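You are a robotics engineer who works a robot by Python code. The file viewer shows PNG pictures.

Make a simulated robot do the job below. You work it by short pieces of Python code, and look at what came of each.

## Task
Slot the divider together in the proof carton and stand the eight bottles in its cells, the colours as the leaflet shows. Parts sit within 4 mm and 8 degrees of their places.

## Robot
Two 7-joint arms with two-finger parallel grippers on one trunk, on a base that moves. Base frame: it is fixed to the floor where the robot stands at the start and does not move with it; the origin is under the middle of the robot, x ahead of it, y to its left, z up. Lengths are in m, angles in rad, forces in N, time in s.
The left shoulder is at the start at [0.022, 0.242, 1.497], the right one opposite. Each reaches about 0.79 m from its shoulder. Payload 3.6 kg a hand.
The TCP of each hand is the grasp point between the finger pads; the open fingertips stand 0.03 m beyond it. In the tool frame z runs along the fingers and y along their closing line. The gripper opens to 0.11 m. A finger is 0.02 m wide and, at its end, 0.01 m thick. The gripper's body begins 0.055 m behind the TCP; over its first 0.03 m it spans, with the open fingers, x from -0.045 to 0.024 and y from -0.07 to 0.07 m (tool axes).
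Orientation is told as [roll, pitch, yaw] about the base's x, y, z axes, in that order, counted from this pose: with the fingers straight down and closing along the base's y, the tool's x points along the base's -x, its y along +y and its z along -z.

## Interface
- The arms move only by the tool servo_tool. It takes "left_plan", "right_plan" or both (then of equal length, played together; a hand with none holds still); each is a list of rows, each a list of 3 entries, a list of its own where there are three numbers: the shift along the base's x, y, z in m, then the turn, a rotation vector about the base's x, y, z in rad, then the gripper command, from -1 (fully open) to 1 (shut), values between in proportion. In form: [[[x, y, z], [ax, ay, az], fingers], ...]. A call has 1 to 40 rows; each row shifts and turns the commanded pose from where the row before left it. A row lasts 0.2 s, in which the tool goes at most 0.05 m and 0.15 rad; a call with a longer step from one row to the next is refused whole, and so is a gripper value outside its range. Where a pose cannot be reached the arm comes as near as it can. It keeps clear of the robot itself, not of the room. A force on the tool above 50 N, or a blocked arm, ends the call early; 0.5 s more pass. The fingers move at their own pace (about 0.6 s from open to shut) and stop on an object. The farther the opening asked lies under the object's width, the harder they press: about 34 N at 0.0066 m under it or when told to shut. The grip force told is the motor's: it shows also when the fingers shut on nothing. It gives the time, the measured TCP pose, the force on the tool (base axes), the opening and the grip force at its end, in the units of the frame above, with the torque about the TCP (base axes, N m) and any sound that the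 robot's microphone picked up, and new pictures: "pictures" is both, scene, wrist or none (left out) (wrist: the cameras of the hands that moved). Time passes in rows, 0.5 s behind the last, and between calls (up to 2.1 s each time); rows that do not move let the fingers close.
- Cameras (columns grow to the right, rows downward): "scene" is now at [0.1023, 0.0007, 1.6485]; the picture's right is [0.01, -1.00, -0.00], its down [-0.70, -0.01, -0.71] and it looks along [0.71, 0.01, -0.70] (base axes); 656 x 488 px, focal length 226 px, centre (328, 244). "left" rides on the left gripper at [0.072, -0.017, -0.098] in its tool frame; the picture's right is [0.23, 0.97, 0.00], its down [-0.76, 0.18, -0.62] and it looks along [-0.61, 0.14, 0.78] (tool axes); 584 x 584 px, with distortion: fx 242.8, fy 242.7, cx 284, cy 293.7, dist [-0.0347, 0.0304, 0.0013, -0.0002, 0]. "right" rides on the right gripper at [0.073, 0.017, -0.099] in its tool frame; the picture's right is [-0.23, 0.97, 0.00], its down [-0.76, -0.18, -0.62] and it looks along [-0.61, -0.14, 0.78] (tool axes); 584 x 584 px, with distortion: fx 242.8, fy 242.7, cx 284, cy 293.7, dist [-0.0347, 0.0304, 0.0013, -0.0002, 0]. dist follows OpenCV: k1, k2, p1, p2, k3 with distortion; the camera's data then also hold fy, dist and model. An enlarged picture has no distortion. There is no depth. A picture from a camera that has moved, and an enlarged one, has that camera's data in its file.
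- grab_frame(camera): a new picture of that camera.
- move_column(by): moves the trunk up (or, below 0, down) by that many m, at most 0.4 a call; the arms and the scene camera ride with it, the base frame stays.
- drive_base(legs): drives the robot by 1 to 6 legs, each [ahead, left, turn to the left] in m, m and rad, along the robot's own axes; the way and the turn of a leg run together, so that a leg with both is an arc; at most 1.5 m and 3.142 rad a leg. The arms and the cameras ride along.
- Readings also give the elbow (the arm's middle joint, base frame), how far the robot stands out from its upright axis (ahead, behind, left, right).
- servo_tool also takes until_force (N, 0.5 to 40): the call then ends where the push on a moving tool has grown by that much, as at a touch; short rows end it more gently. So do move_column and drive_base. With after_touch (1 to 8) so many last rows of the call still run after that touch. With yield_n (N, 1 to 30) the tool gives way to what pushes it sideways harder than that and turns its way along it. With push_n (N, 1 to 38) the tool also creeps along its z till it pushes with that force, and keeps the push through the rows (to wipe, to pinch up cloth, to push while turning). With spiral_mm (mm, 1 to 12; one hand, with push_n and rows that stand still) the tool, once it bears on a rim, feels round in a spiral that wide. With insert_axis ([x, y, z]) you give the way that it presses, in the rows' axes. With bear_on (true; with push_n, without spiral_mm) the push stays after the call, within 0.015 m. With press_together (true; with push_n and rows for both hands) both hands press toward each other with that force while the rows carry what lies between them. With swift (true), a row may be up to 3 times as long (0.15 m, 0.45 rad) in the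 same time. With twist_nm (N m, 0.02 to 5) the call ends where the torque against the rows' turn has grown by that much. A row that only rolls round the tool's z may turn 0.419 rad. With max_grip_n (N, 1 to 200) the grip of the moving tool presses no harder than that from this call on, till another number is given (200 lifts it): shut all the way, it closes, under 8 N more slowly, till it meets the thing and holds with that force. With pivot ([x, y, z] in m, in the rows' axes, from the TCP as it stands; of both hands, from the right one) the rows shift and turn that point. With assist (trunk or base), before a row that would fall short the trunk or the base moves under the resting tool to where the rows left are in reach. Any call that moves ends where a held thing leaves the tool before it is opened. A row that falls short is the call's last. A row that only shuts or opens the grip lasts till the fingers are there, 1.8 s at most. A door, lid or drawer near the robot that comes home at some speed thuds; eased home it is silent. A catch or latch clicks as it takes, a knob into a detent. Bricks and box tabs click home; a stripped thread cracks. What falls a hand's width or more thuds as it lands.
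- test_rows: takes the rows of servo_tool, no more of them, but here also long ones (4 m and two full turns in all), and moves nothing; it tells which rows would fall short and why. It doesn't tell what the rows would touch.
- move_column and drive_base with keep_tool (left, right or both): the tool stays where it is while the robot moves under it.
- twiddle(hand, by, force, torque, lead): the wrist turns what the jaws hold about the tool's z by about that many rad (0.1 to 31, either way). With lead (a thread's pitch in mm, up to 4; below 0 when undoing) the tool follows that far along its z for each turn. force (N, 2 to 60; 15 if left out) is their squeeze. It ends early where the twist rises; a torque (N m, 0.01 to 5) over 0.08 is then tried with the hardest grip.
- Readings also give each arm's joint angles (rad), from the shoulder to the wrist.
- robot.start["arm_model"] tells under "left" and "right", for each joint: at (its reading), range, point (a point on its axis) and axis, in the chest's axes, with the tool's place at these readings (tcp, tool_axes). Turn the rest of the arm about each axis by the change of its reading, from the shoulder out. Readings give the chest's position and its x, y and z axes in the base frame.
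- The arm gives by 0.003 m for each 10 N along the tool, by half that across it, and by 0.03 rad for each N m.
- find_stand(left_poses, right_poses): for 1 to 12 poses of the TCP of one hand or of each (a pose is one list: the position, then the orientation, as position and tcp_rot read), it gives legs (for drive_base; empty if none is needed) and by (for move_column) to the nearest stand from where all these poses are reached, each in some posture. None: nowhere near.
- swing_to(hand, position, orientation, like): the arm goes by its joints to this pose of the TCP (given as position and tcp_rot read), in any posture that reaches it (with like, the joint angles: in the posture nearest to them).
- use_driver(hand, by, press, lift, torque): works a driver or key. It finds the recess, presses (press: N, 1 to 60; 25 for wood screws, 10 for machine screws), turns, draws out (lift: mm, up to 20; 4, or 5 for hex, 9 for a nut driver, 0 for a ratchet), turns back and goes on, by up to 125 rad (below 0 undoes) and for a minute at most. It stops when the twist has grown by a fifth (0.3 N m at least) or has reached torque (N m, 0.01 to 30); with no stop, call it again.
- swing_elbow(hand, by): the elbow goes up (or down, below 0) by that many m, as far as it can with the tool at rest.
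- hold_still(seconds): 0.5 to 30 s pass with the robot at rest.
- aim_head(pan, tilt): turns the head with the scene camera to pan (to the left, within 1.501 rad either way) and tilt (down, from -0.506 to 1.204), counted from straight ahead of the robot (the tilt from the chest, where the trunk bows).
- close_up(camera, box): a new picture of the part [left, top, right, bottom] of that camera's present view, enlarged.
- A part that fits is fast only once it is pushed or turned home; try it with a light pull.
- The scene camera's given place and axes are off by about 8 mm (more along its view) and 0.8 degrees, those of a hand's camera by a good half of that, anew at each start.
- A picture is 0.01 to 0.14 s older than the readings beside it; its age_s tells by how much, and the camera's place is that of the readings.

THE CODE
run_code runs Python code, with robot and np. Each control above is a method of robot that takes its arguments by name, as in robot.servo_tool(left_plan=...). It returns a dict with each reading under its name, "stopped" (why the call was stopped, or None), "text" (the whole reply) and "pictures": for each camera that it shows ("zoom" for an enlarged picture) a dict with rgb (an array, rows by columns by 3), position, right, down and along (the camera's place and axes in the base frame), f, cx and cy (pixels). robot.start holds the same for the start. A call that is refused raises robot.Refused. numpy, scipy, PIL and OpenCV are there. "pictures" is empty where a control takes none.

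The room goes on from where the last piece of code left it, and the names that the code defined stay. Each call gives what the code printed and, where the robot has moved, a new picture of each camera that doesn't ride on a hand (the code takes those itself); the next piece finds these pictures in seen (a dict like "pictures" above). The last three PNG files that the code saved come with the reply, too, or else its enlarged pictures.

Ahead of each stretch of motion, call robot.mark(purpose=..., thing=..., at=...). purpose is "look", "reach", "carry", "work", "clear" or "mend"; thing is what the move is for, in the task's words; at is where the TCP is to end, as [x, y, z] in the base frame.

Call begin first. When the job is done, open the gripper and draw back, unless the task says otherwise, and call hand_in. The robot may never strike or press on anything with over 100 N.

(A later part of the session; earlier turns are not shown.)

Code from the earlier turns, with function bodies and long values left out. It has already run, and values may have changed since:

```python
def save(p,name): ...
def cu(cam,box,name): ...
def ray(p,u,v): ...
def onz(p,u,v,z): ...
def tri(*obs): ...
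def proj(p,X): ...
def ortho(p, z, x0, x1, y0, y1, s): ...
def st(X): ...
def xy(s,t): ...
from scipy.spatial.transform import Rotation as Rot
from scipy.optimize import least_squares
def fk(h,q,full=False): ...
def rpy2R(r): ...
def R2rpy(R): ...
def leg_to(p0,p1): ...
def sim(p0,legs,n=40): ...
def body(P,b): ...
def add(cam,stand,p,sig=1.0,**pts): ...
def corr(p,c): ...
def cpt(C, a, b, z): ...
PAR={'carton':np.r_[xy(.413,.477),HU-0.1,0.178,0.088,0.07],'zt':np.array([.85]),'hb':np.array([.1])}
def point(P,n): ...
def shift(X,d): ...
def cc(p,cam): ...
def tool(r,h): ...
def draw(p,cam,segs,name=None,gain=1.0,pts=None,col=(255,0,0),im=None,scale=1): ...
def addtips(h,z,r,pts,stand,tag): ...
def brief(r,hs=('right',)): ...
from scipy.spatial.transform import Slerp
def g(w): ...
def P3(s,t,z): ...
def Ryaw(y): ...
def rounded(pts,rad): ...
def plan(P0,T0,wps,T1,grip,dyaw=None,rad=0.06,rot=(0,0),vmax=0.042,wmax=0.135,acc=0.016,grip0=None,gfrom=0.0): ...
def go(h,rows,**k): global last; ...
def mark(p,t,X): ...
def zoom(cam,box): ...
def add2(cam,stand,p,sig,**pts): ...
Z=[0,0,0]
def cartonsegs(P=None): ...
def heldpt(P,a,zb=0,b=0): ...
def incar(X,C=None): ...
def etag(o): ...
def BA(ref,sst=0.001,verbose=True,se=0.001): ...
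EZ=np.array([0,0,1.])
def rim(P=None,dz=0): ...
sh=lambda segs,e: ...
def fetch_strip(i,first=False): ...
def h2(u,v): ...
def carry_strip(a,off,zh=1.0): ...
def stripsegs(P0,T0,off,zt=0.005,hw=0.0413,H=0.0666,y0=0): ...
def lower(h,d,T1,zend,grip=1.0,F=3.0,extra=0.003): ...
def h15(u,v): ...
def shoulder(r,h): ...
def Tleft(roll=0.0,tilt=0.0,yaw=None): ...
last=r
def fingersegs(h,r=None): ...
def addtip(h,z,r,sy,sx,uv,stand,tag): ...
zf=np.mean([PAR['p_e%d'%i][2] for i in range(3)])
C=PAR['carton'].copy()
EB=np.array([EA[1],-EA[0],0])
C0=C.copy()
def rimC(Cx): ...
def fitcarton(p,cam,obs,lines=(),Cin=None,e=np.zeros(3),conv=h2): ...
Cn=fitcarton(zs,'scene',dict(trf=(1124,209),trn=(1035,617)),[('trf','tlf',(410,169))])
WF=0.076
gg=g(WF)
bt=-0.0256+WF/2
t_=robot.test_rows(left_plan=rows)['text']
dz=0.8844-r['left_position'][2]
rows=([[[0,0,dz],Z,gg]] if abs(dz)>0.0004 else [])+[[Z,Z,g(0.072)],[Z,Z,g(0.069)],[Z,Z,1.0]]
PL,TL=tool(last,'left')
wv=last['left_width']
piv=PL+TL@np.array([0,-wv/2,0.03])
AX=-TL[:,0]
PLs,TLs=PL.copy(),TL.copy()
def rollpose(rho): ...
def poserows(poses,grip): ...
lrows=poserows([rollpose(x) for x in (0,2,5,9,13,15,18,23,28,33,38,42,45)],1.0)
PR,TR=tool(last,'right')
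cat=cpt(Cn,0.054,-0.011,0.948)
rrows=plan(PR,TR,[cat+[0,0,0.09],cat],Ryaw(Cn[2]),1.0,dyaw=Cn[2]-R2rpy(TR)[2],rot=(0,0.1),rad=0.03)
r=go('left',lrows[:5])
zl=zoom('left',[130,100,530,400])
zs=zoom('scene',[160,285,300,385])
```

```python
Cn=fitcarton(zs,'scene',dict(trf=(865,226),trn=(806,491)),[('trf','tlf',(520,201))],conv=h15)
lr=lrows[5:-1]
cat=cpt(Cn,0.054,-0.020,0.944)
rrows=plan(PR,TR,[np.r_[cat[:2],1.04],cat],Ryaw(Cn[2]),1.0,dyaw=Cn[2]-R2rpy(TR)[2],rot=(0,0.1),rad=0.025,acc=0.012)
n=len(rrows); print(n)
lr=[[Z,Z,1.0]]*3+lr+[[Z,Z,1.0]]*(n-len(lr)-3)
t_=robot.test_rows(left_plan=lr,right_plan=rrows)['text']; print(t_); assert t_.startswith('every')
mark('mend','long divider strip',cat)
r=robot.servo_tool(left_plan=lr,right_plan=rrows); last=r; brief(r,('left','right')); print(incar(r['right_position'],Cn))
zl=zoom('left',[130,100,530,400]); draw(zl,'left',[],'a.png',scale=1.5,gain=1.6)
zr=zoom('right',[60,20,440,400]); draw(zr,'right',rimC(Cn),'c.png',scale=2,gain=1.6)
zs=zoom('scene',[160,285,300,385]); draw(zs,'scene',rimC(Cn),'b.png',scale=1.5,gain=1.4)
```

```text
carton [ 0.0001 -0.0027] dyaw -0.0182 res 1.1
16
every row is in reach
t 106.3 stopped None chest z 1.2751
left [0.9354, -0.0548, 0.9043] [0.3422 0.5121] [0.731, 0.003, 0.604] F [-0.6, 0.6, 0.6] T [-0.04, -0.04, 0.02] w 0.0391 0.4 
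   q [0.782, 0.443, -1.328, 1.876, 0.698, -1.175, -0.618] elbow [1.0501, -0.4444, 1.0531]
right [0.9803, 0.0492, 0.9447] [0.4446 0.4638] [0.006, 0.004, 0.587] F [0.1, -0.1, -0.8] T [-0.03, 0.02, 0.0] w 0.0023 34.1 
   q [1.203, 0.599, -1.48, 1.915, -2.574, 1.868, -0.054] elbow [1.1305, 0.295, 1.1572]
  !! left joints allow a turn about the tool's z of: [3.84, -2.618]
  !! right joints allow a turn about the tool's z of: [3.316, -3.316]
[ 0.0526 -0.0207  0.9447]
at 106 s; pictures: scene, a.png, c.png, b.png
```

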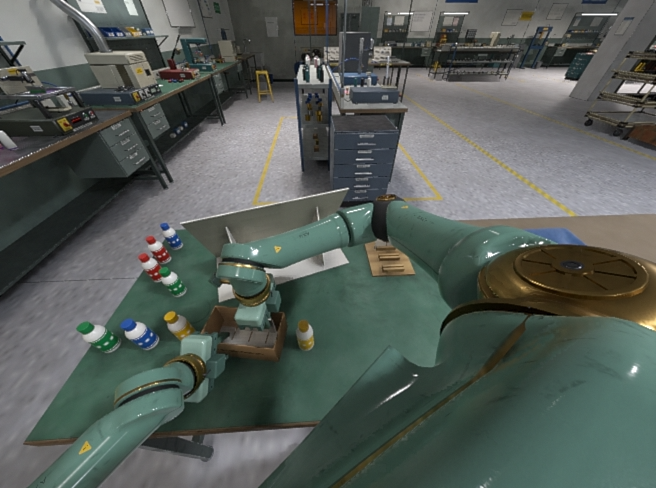

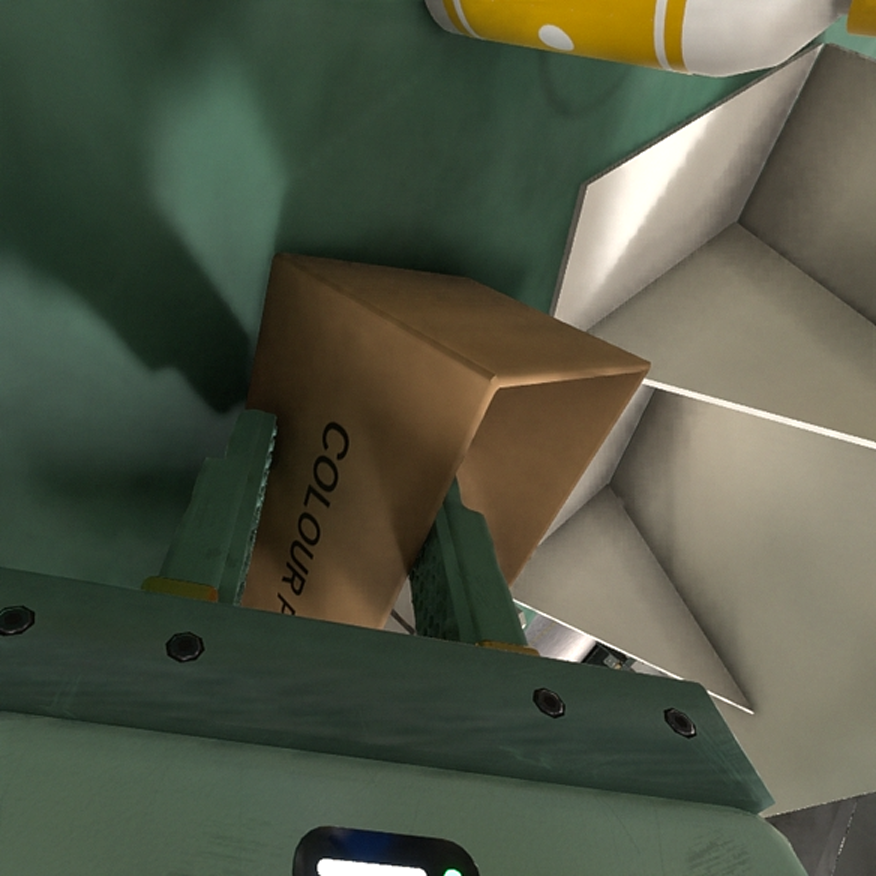

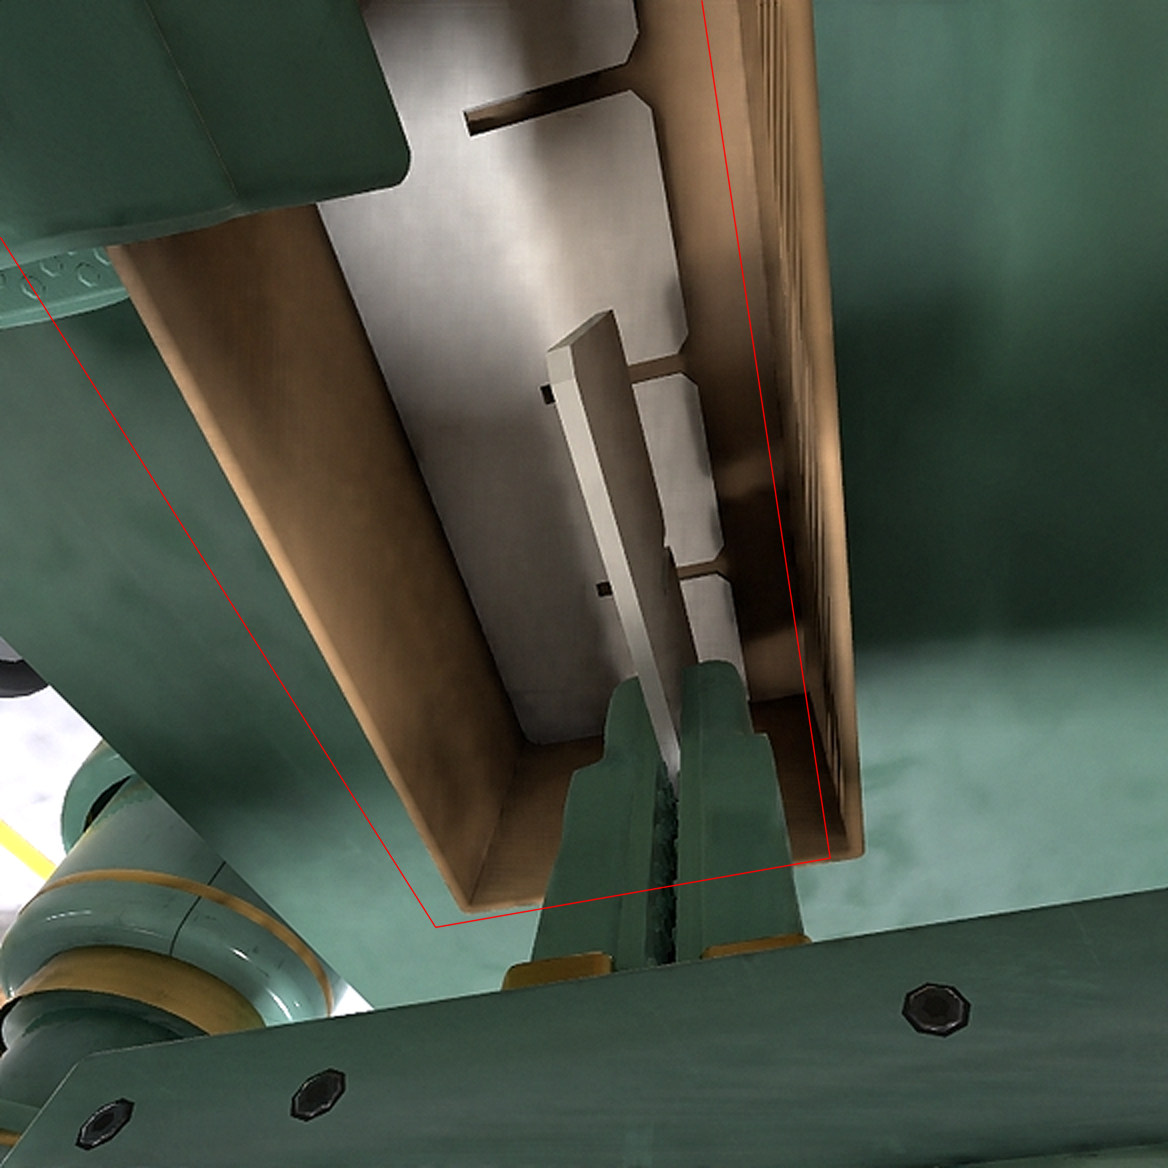

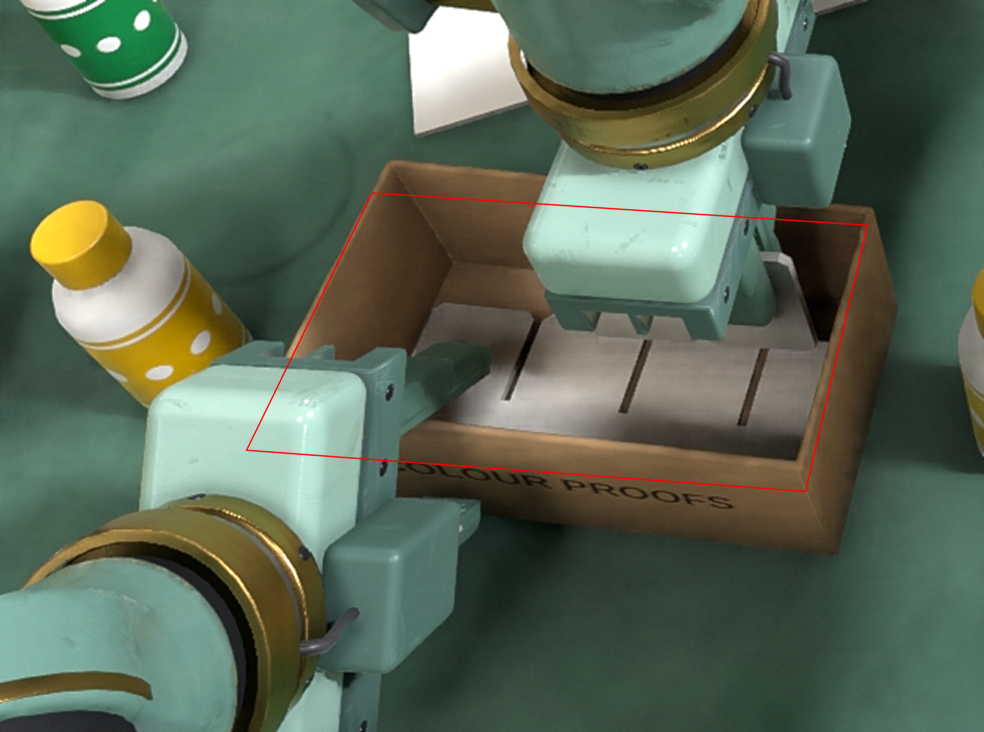

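```python
zs0=zoom('scene',[160,285,300,385]); draw(zs0,'scene',rimC(Cn),'a.png',scale=1.5,gain=1.4)
r=go('left',[[Z,Z,g(0.076)]],max_grip_n=200)
zs=zoom('scene',[160,285,300,385]); draw(zs,'scene',rimC(C0),'b.png',scale=2,gain=1.4)
zr=zoom('right',[60,20,440,400]); draw(zr,'right',[],'c.png',scale=1.5,gain=1.6)
```

```text
t 106.8 stopped None chest z 1.2751
left [0.9333, -0.0547, 0.9041] [0.3407 0.5107] [0.73, 0.001, 0.605] F [-0.9, 0.5, 1.7] T [0.01, 0.05, 0.02] w 0.076 0.2 
   q [0.784, 0.443, -1.326, 1.874, 0.7, -1.175, -0.618] elbow [1.0499, -0.4453, 1.0518]
  !! left_mean force: [-0.52, 0.12, 1.51]
  !! right_mean force: [0.39, -0.12, 0.01]
  !! left joints allow a turn about the tool's z of: [3.84, -2.618]
at 107 s; pictures: scene, a.png, b.png, c.png
```

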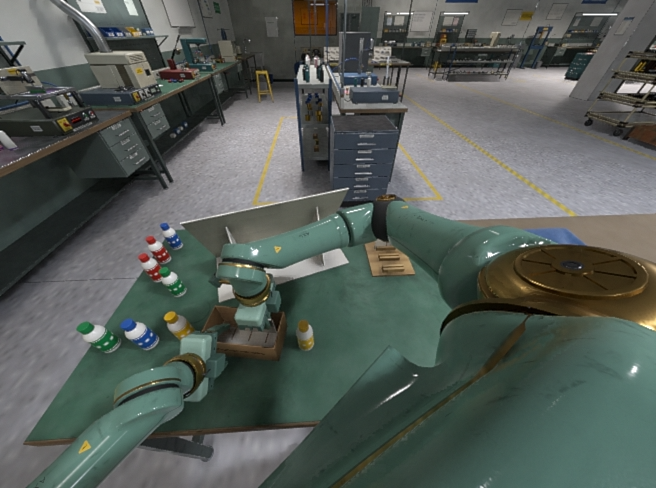

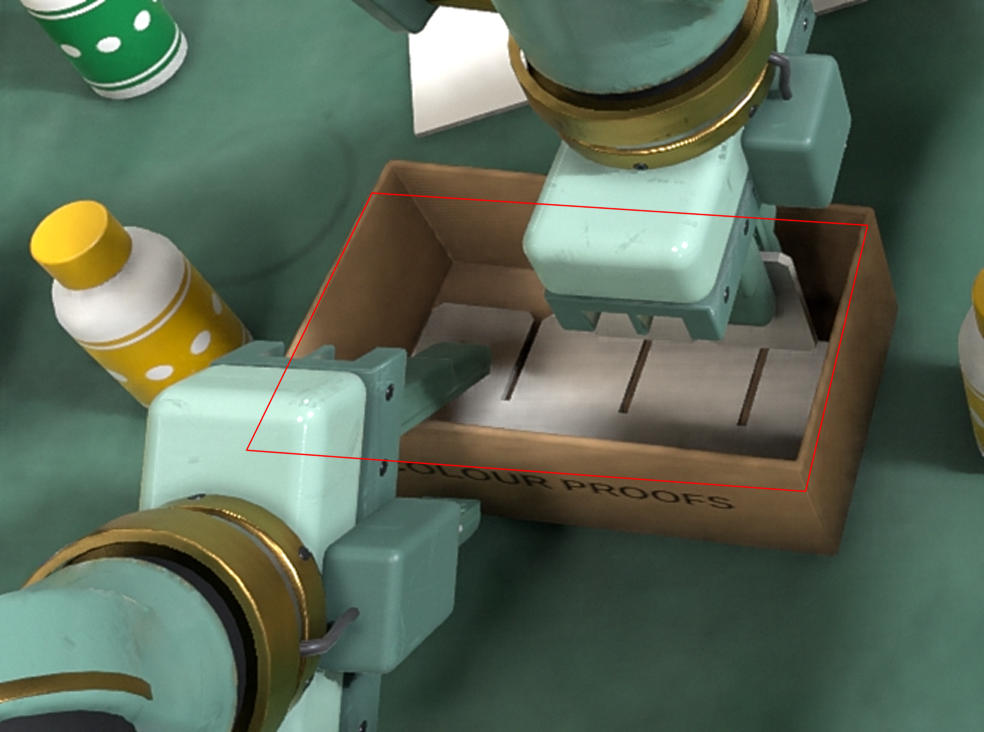

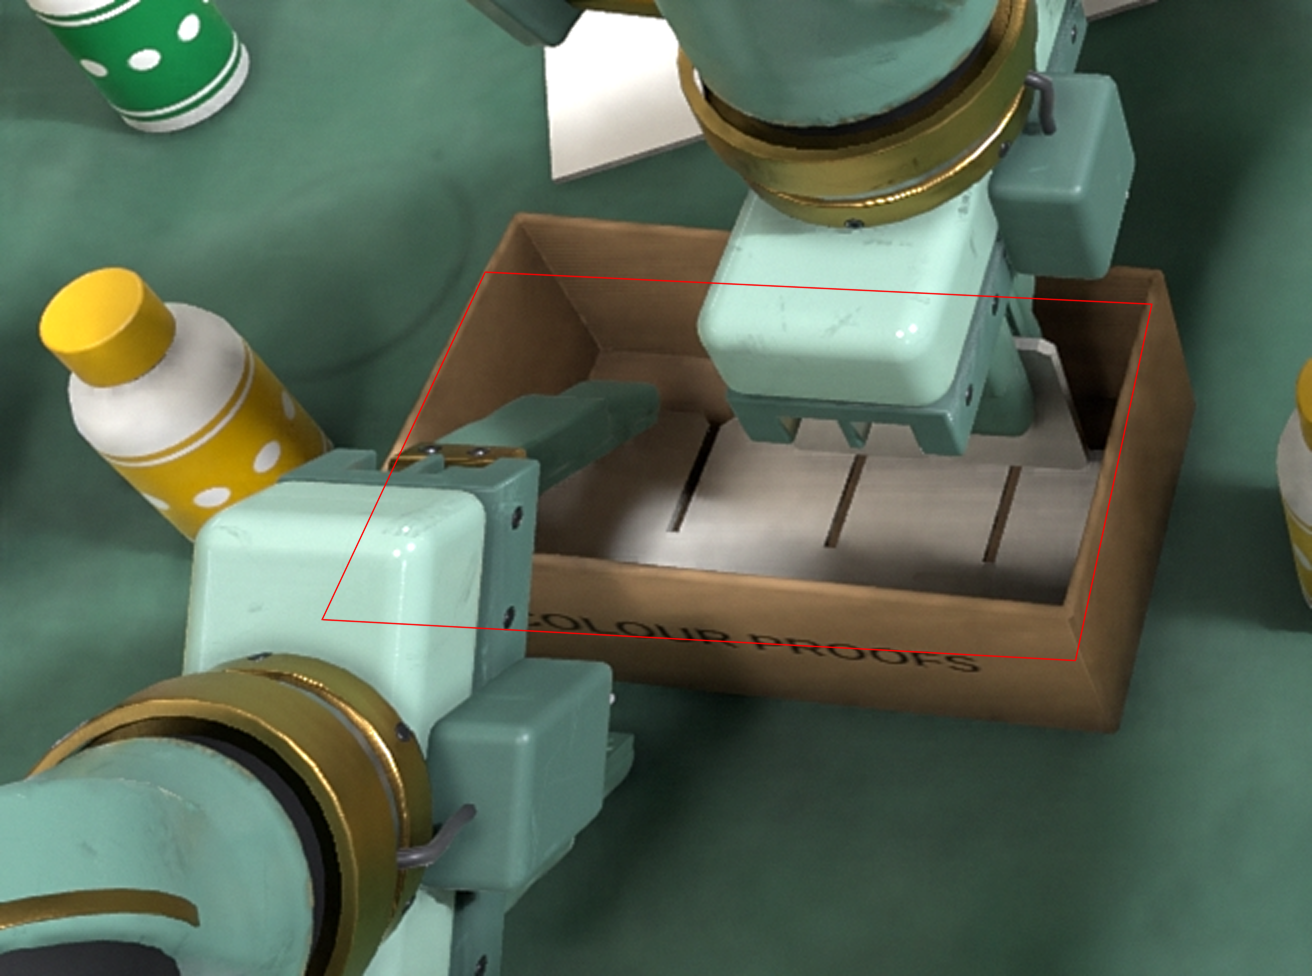

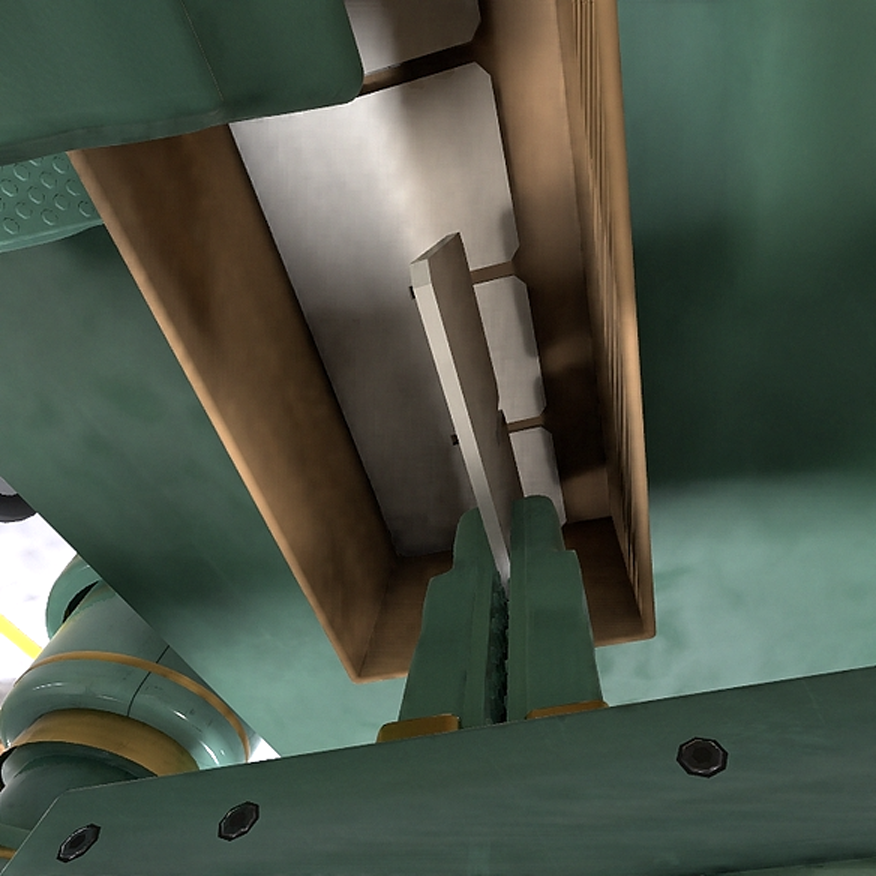

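```python
Cn=fitcarton(zs,'scene',dict(tlf=(517,212),trf=(1162,269),trn=(1074,611)))
Cr=fitcarton(zr,'right',dict(trn=(352,686),trf=(656,638)),[('trf','tlf',(617,0)),('trn','tln',(68,153))],conv=h15)
qr=cc(zr,'right'); print('strip edge (right cam)',[incar(onz(qr,*h15(*uv),zf),Cr) for uv in [(490,77),(519,248),(545,410)]])
X=onz(qr,*h15(422,288),last['right_position'][2]-0.0055); print('blade in right cam',incar(X,Cr),' by kinematics',incar(last['right_position'],Cn))
def ax(Cx): ea=np.array([np.cos(Cx[2]),np.sin(Cx[2]),0]); return ea,np.array([ea[1],-ea[0],0])
EA,EB=ax(Cn)
PL,TL=tool(last,'left'); gg=g(0.076); o0=PL+TL@np.array([0,-.038,.03]); o1=cpt(Cn,-.044,-0.0250+0.076,0.8895-0.03)
S=Slerp([0,1],Rot.from_matrix([TL,Tleft(0,0,Cn[2])])); poses=[]
for u in (0,.04,.14,.28,.44,.6,.76,.88,.96,1):
    T=S(u).as_matrix(); o=o0+(o1-o0)*u+EZ*0.004*np.sin(np.pi*u)**.5; poses.append((o-T@np.array([0,-.038,.03]),T))
lr=poserows(poses,gg)
print(robot.test_rows(left_plan=lr)['text'])
```

```text
carton [-0.0008 -0.0143] dyaw -0.041 res 0.86
carton [-0.0001 -0.0144] dyaw -0.0467 res 0.9
strip edge (right cam) [array([-0.0369, -0.0244,  0.8559]), array([-0.0026, -0.0246,  0.8559]), array([ 0.0416, -0.0243,  0.8559])]
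blade in right cam [-0.0065 -0.0093  0.9392]  by kinematics [ 0.0539 -0.0102  0.9447]
left hand would fall short: row 8 (row 8: the arm would meet the other arm; short by 0.004 m and 0.052 rad; the last pose is in reach with the trunk moved by -0.05 m; with assist the robot looks for a place from which the rows are in reach)
at 107 s; pictures: scene
```

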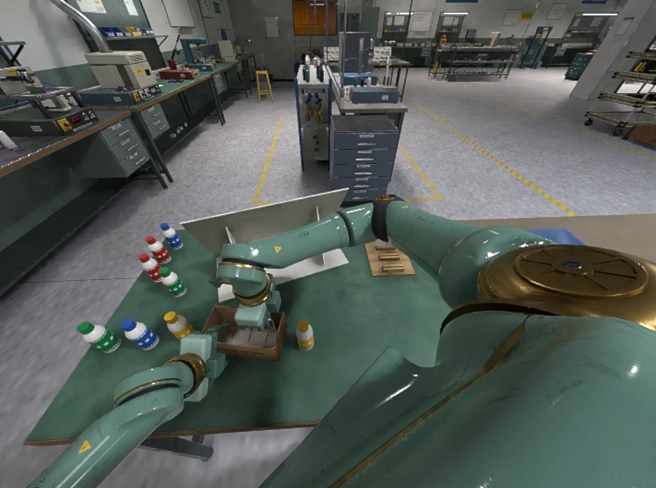

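```python
OFF=0.0224
def bladepose(b,h,pitch,Cx=None,amax=0.081):
    """blade parallel to the long wall, centre plane at b, lowest point h above the floor, top leaning to +a by pitch"""
    Cx=Cn if Cx is None else Cx; ea,eb=ax(Cx); T=Tleft(0,-np.radians(pitch),Cx[2])
    pts=np.array([[OFF+x,0,0.005+z_] for x,z_ in [(-.0413,.003),(-.0383,0),(-.0413,.0636),(-.0383,.0666),(.0383,.0666)]])@T.T
    return cpt(Cx,amax-(pts@ea).max(),b,0.921-0.0716+h-pts[:,2].min()),T
def interp(pa,pb,us):
    S=Slerp([0,1],Rot.from_matrix([pa[1],pb[1]])); return [(pa[0]+(pb[0]-pa[0])*u,S(u).as_matrix()) for u in us]
PR,TR=tool(last,'right')
for pit in (10,15,20,25):
    bp=bladepose(-0.0285,0.006,pit); mid_=bladepose(-0.0285,0.018,pit)
    rr=poserows(interp((PR,TR),mid_,(0,.1,.3,.55,.8,1))+interp(mid_,bp,(.3,.6,.85,1)),1.0)
    print(pit,incar(bp[0],Cn),robot.test_rows(left_plan=lr+[[[0,0,-.005],Z,gg]],right_plan=rr+[[Z,Z,1.0]])['text'])
```

```text
10 [ 0.0638 -0.0285  0.9287] every row is in reach
15 [ 0.0648 -0.0285  0.9287] every row is in reach
20 [ 0.066  -0.0285  0.9281] every row is in reach
25 [ 0.0673 -0.0285  0.927 ] every row is in reach
at 107 s; pictures: scene
```

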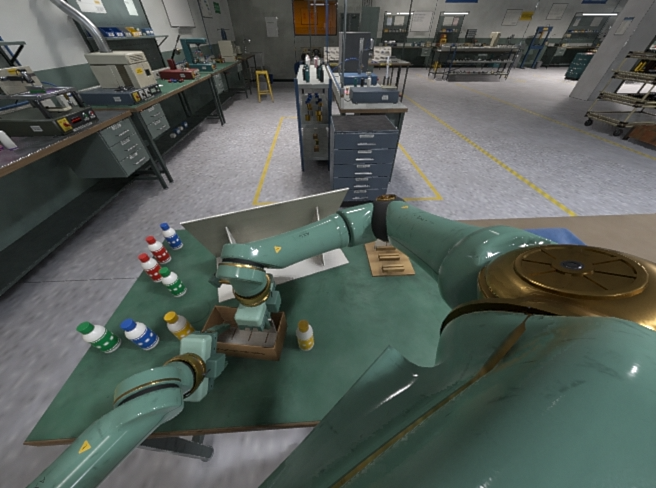

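```python
o1=cpt(Cn,-.044,-0.0259+0.076,0.8895-0.03); poses=[]
for u in (0,.04,.14,.28,.44,.6,.76,.88,.96,1):
    T=S(u).as_matrix(); o=o0+(o1-o0)*u+EZ*0.004*abs(np.sin(np.pi*u))**.5; poses.append((o-T@np.array([0,-.038,.03]),T))
lr=poserows(poses,gg)
bp=bladepose(-0.0283,0.009,12); mid_=bladepose(-0.0283,0.018,12)
rr=poserows(interp((PR,TR),mid_,(0,.1,.3,.55,.8,1))+interp(mid_,bp,(.3,.6,.85,1)),1.0)
t_=robot.test_rows(left_plan=lr,right_plan=rr)['text']; print(t_); assert t_.startswith('every')
mark('mend','long divider strip',poses[-1][0])
r=robot.servo_tool(left_plan=lr,right_plan=rr); last=r; brief(r,('left','right')); print(incar(r['left_position'],Cn),incar(r['right_position'],Cn),Cn[2])
zl=zoom('left',[130,160,470,400]); draw(zl,'left',[],'a.png',scale=1.5,gain=1.6)
zr=zoom('right',[60,0,440,380]); draw(zr,'right',rimC(Cn),'c.png',scale=1.5,gain=1.8)
zs=zoom('scene',[160,285,300,385]); draw(zs,'scene',rimC(Cn),'b.png',scale=1.5,gain=1.4)
```

```text
every row is in reach
t 109.1 stopped None chest z 1.2751
left [0.9115, -0.0217, 0.8895] [0.3461 0.4715] [0.0, 0.0, 0.56] F [-1.0, 0.2, -0.2] T [-0.02, 0.0, 0.02] w 0.0761 0.1 
   q [1.098, -0.01, -1.395, 1.171, 1.567, -1.826, -0.681] elbow [1.0032, -0.2924, 1.1139]
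right [0.9801, 0.0684, 0.9311] [0.4572 0.4493] [-0.009, 0.201, 0.56] F [0.3, -0.6, 0.0] T [-0.01, 0.03, 0.01] w 0.0023 34.2 
   q [1.061, 0.75, -1.389, 2.018, -2.632, 1.634, 0.016] elbow [1.1768, 0.3301, 1.1379]
  !! left joints allow a turn about the tool's z of: [2.269, -3.665]
  !! right joints allow a turn about the tool's z of: [3.142, -0.349]
[-0.0425  0.0127  0.8895] [ 0.0637 -0.0267  0.9311] 0.5647355094206509
at 109 s; pictures: scene, a.png, c.png, b.png
```

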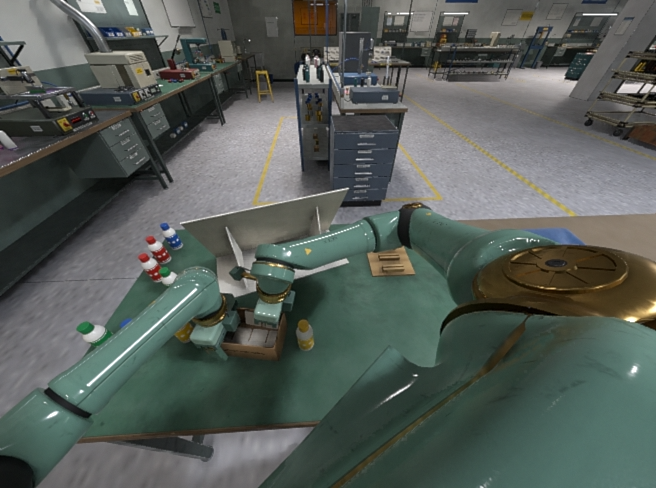

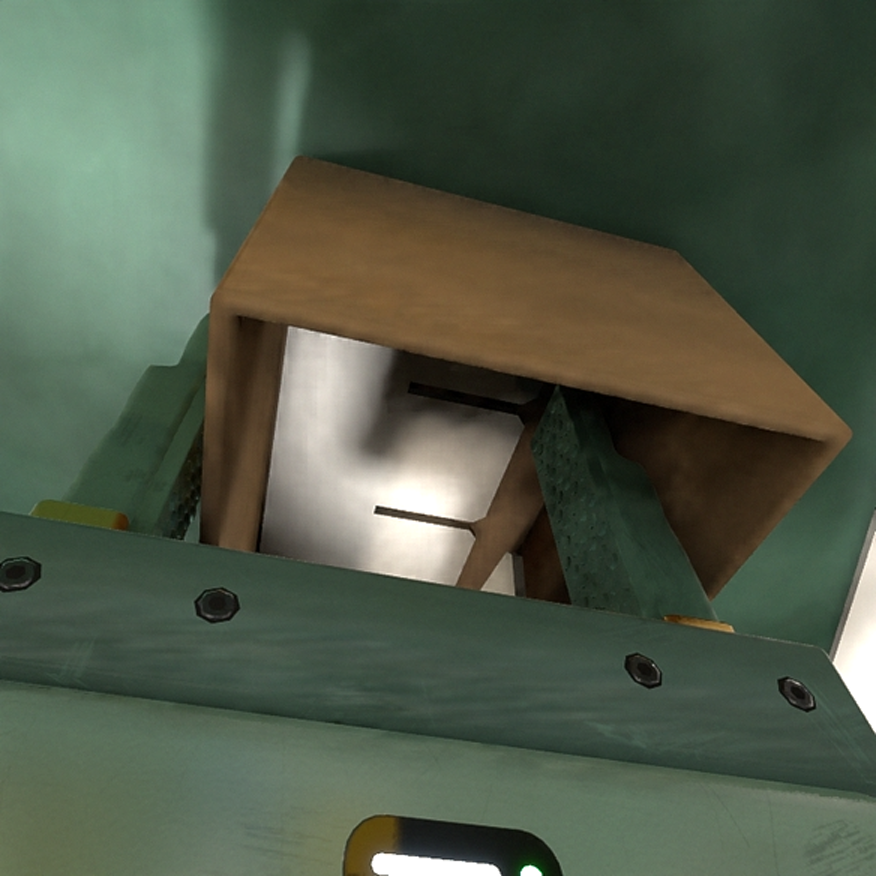

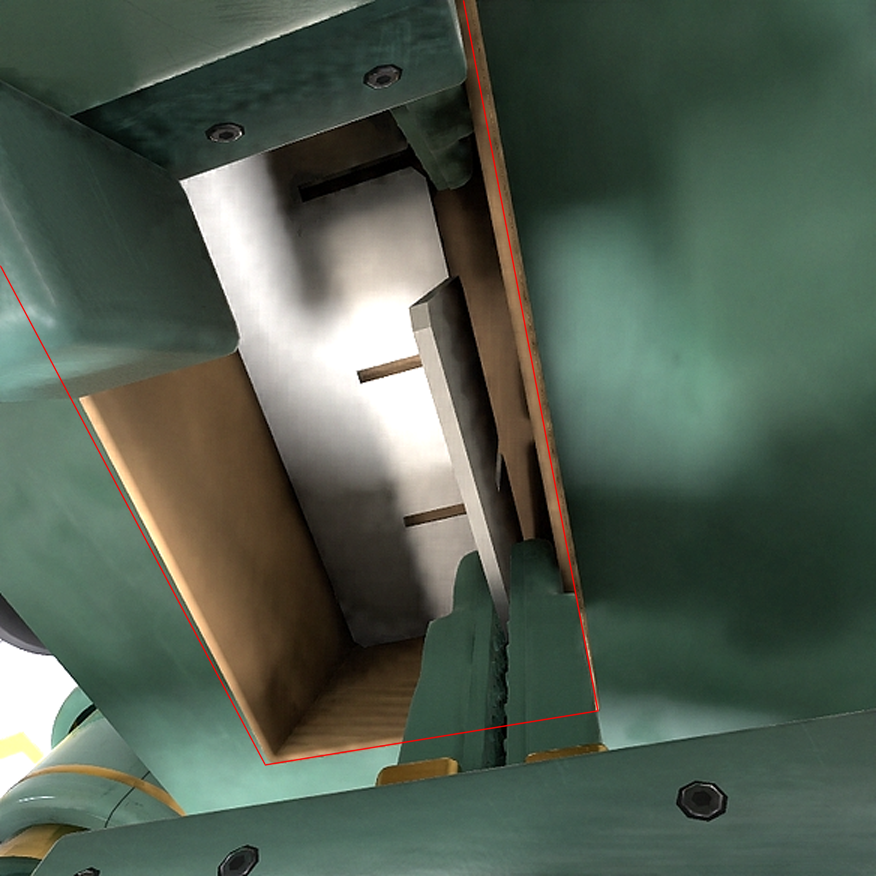

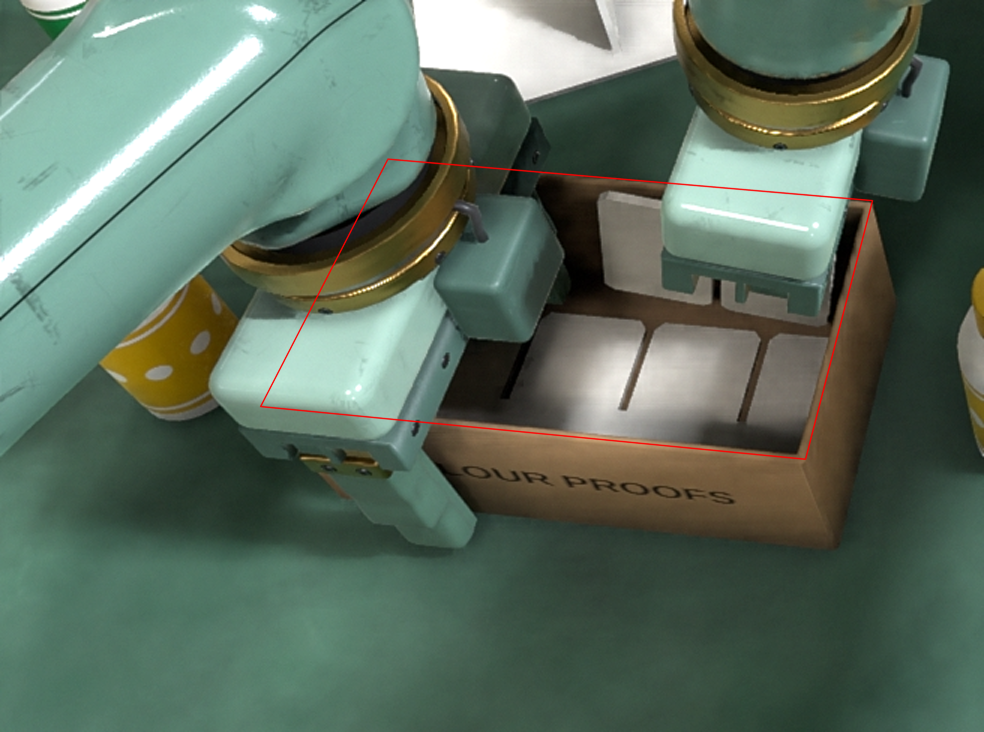

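```python
r=go('left',[[(-0.0006*EA-0.0027*EZ).tolist(),Z,gg]]*2+[[Z,Z,gg]]); print(incar(r['left_position'],Cn))
dz=0.8844-r['left_position'][2]
rows=([[[0,0,dz],Z,gg]] if abs(dz)>0.0004 else [])+[[Z,Z,1.0]]
r=go('left',rows,max_grip_n=10); print(incar(r['left_position'],Cn))
zr=zoom('right',[160,20,380,240]); draw(zr,'right',rimC(Cn),'c.png',scale=1.5,gain=1.8)
zs=zoom('scene',[160,285,300,385]); draw(zs,'scene',rimC(Cn),'b.png',scale=2,gain=1.4)
```

```text
t 109.7 stopped None chest z 1.2751
left [0.9098, -0.0219, 0.8829] [0.3447 0.4705] [0.002, 0.0, 0.56] F [-0.4, 0.0, 0.9] T [0.03, 0.02, 0.03] w 0.0761 0.0 
   q [1.091, -0.01, -1.395, 1.162, 1.553, -1.81, -0.693] elbow [1.0034, -0.2953, 1.1115]
  !! left joints allow a turn about the tool's z of: [2.269, -3.665]
[-0.044   0.012   0.8829]
t 115.0 stopped None chest z 1.2751
left [0.9089, -0.0237, 0.8846] [0.3429 0.4713] [0.004, -0.002, 0.56] F [0.6, 0.1, -0.2] T [0.01, 0.05, 0.03] w 0.0685 9.0 
   q [1.093, -0.007, -1.393, 1.166, 1.557, -1.812, -0.693] elbow [1.0025, -0.2937, 1.1108]
  !! left joints allow a turn about the tool's z of: [2.269, -3.665]
[-0.0457  0.013   0.8846]
at 116 s; pictures: scene, c.png, b.png
```

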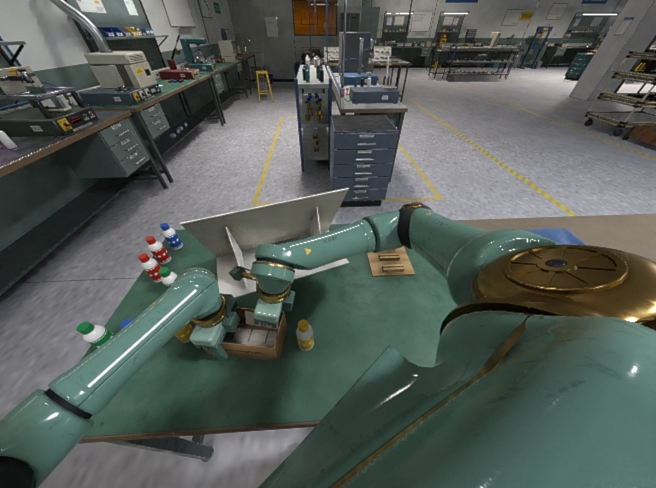

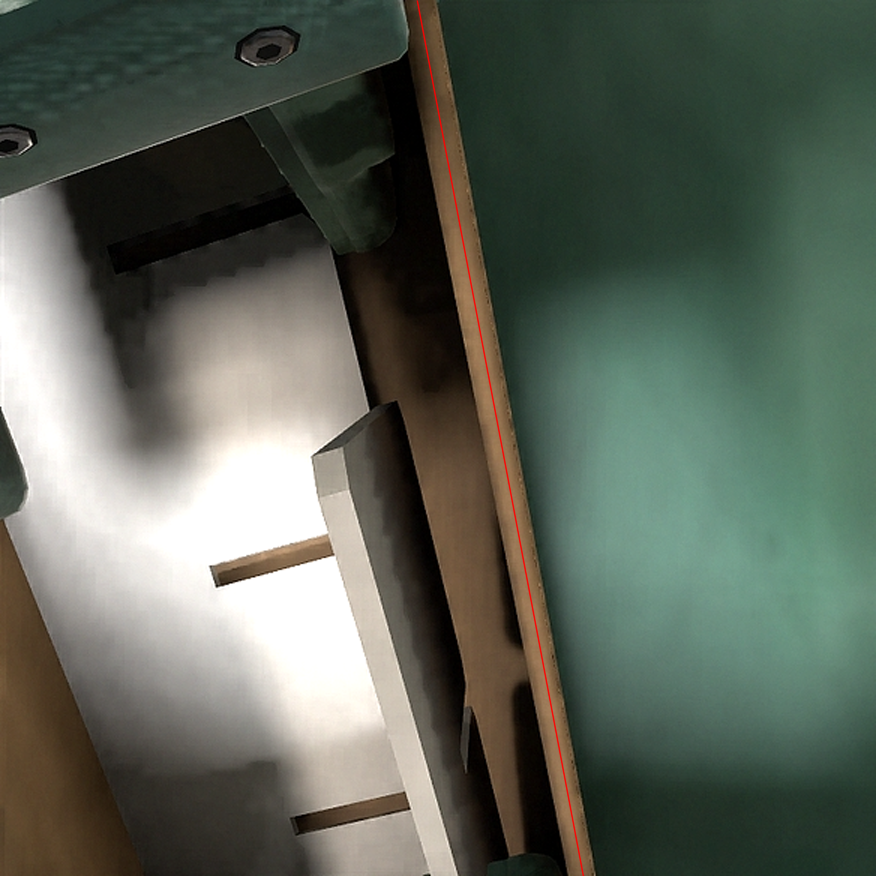

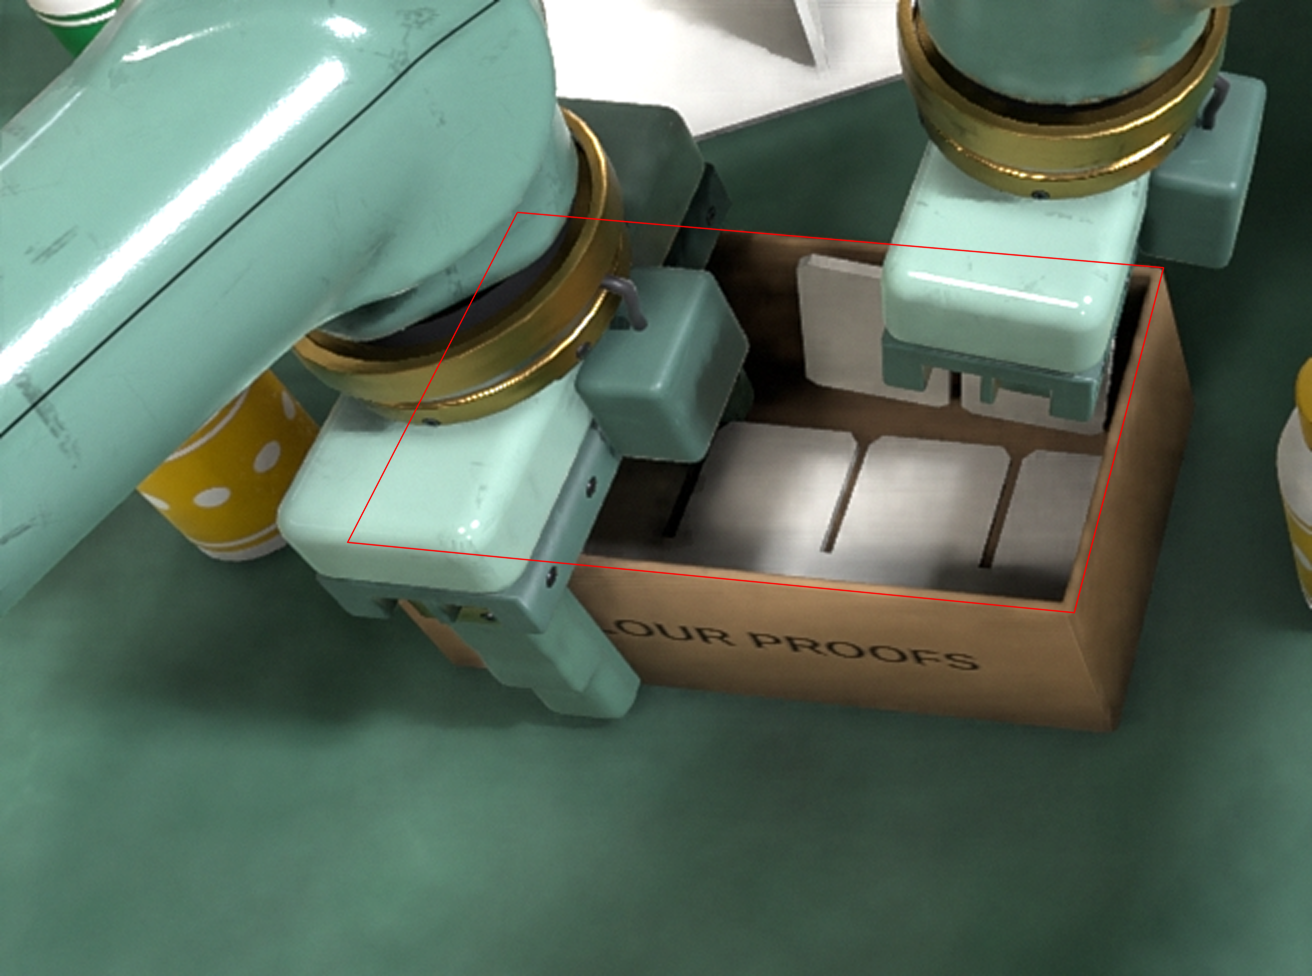

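```python
zl=zoom('left',[130,160,470,400]); draw(zl,'left',[],'a.png',scale=2,gain=1.6)
zl2=zoom('left',[270,230,420,380]); draw(zl2,'left',[],'b.png',scale=1.5,gain=3.0)
zl3=zoom('left',[110,0,490,380])
```

```text
at 119 s; pictures: a.png, b.png
```

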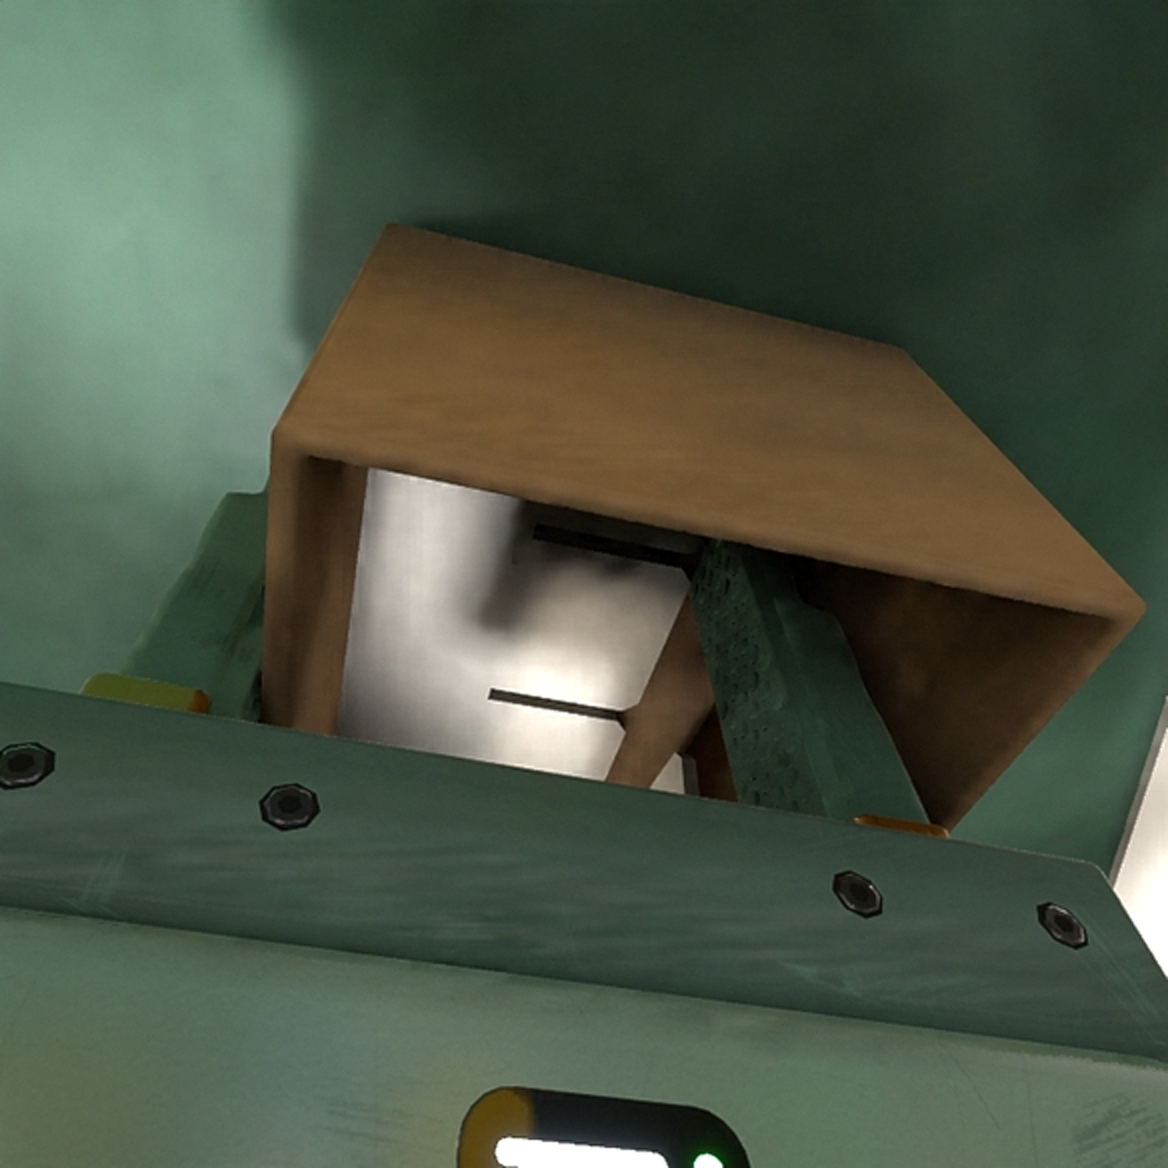

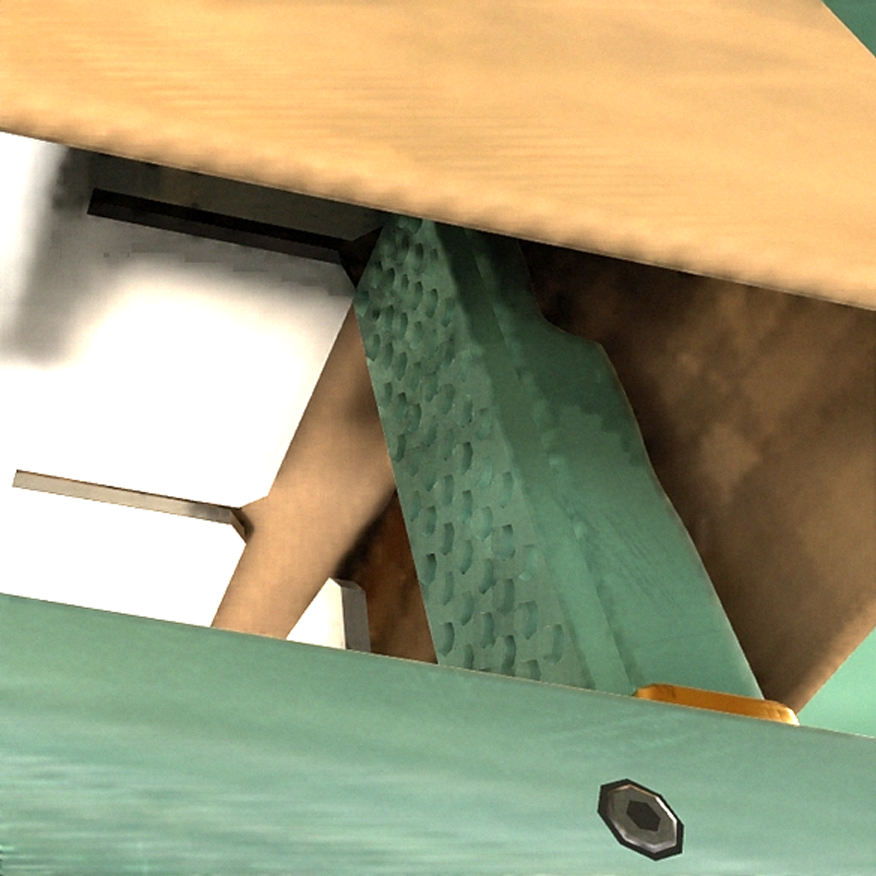

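```python
PL,TL=tool(last,'left'); wv=last['left_width']; piv=PL+TL@np.array([0,-wv/2,0.03]); AX=-TL[:,0]; PLs,TLs=PL.copy(),TL.copy()
def rollpose(rho):
    Rr=Rot.from_rotvec(AX*np.radians(rho)).as_matrix()
    return piv+Rr@(PLs-piv)+EZ*np.interp(rho,[0,10,28],[0,-0.0004,-0.0004]),Rr@TLs
lr=poserows([rollpose(x) for x in (0,2,6,11,16,21,25,27,28,28)],1.0)
inb=np.array([0,0,0,0,0.0008,0.002,0.0037,0.005,0.006,0.0065])
rr=[[(d*EB).tolist(),Z,1.0] for d in np.diff(inb)]
r=robot.servo_tool(left_plan=lr,right_plan=rr); last=r; brief(r,('left','right')); print(incar(r['right_position'],Cn))
if r['left_width']<0.064: go('left',[[Z,Z,g(0.072)]],max_grip_n=200)
zr=zoom('right',[60,0,440,380]); draw(zr,'right',rimC(Cn),'c.png',scale=1.5,gain=1.8)
zs=zoom('scene',[160,285,300,385]); draw(zs,'scene',rimC(Cn),'b.png',scale=1.5,gain=1.4)
```

```text
t 123.4 stopped None chest z 1.2751
left [0.9182, -0.0384, 0.897] [0.3401 0.4885] [0.491, 0.001, 0.564] F [-0.9, 1.7, 1.7] T [0.02, 0.0, 0.0] w 0.0686 11.0 
   q [0.922, 0.311, -1.349, 1.686, 1.049, -1.382, -0.684] elbow [1.0175, -0.3984, 1.0716]
right [0.9846, 0.0648, 0.9321] [0.4582 0.455 ] [-0.009, 0.201, 0.56] F [-0.2, 0.1, 0.5] T [-0.01, -0.02, -0.03] w 0.0023 34.1 
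   q [1.061, 0.744, -1.395, 2.033, -2.644, 1.642, 0.031] elbow [1.1769, 0.325, 1.1358]
  !! left joints allow a turn about the tool's z of: [3.142, -3.316]
  !! right joints allow a turn about the tool's z of: [3.142, -3.84]
[ 0.0656 -0.0212  0.9321]
at 124 s; pictures: scene, c.png, b.png
```

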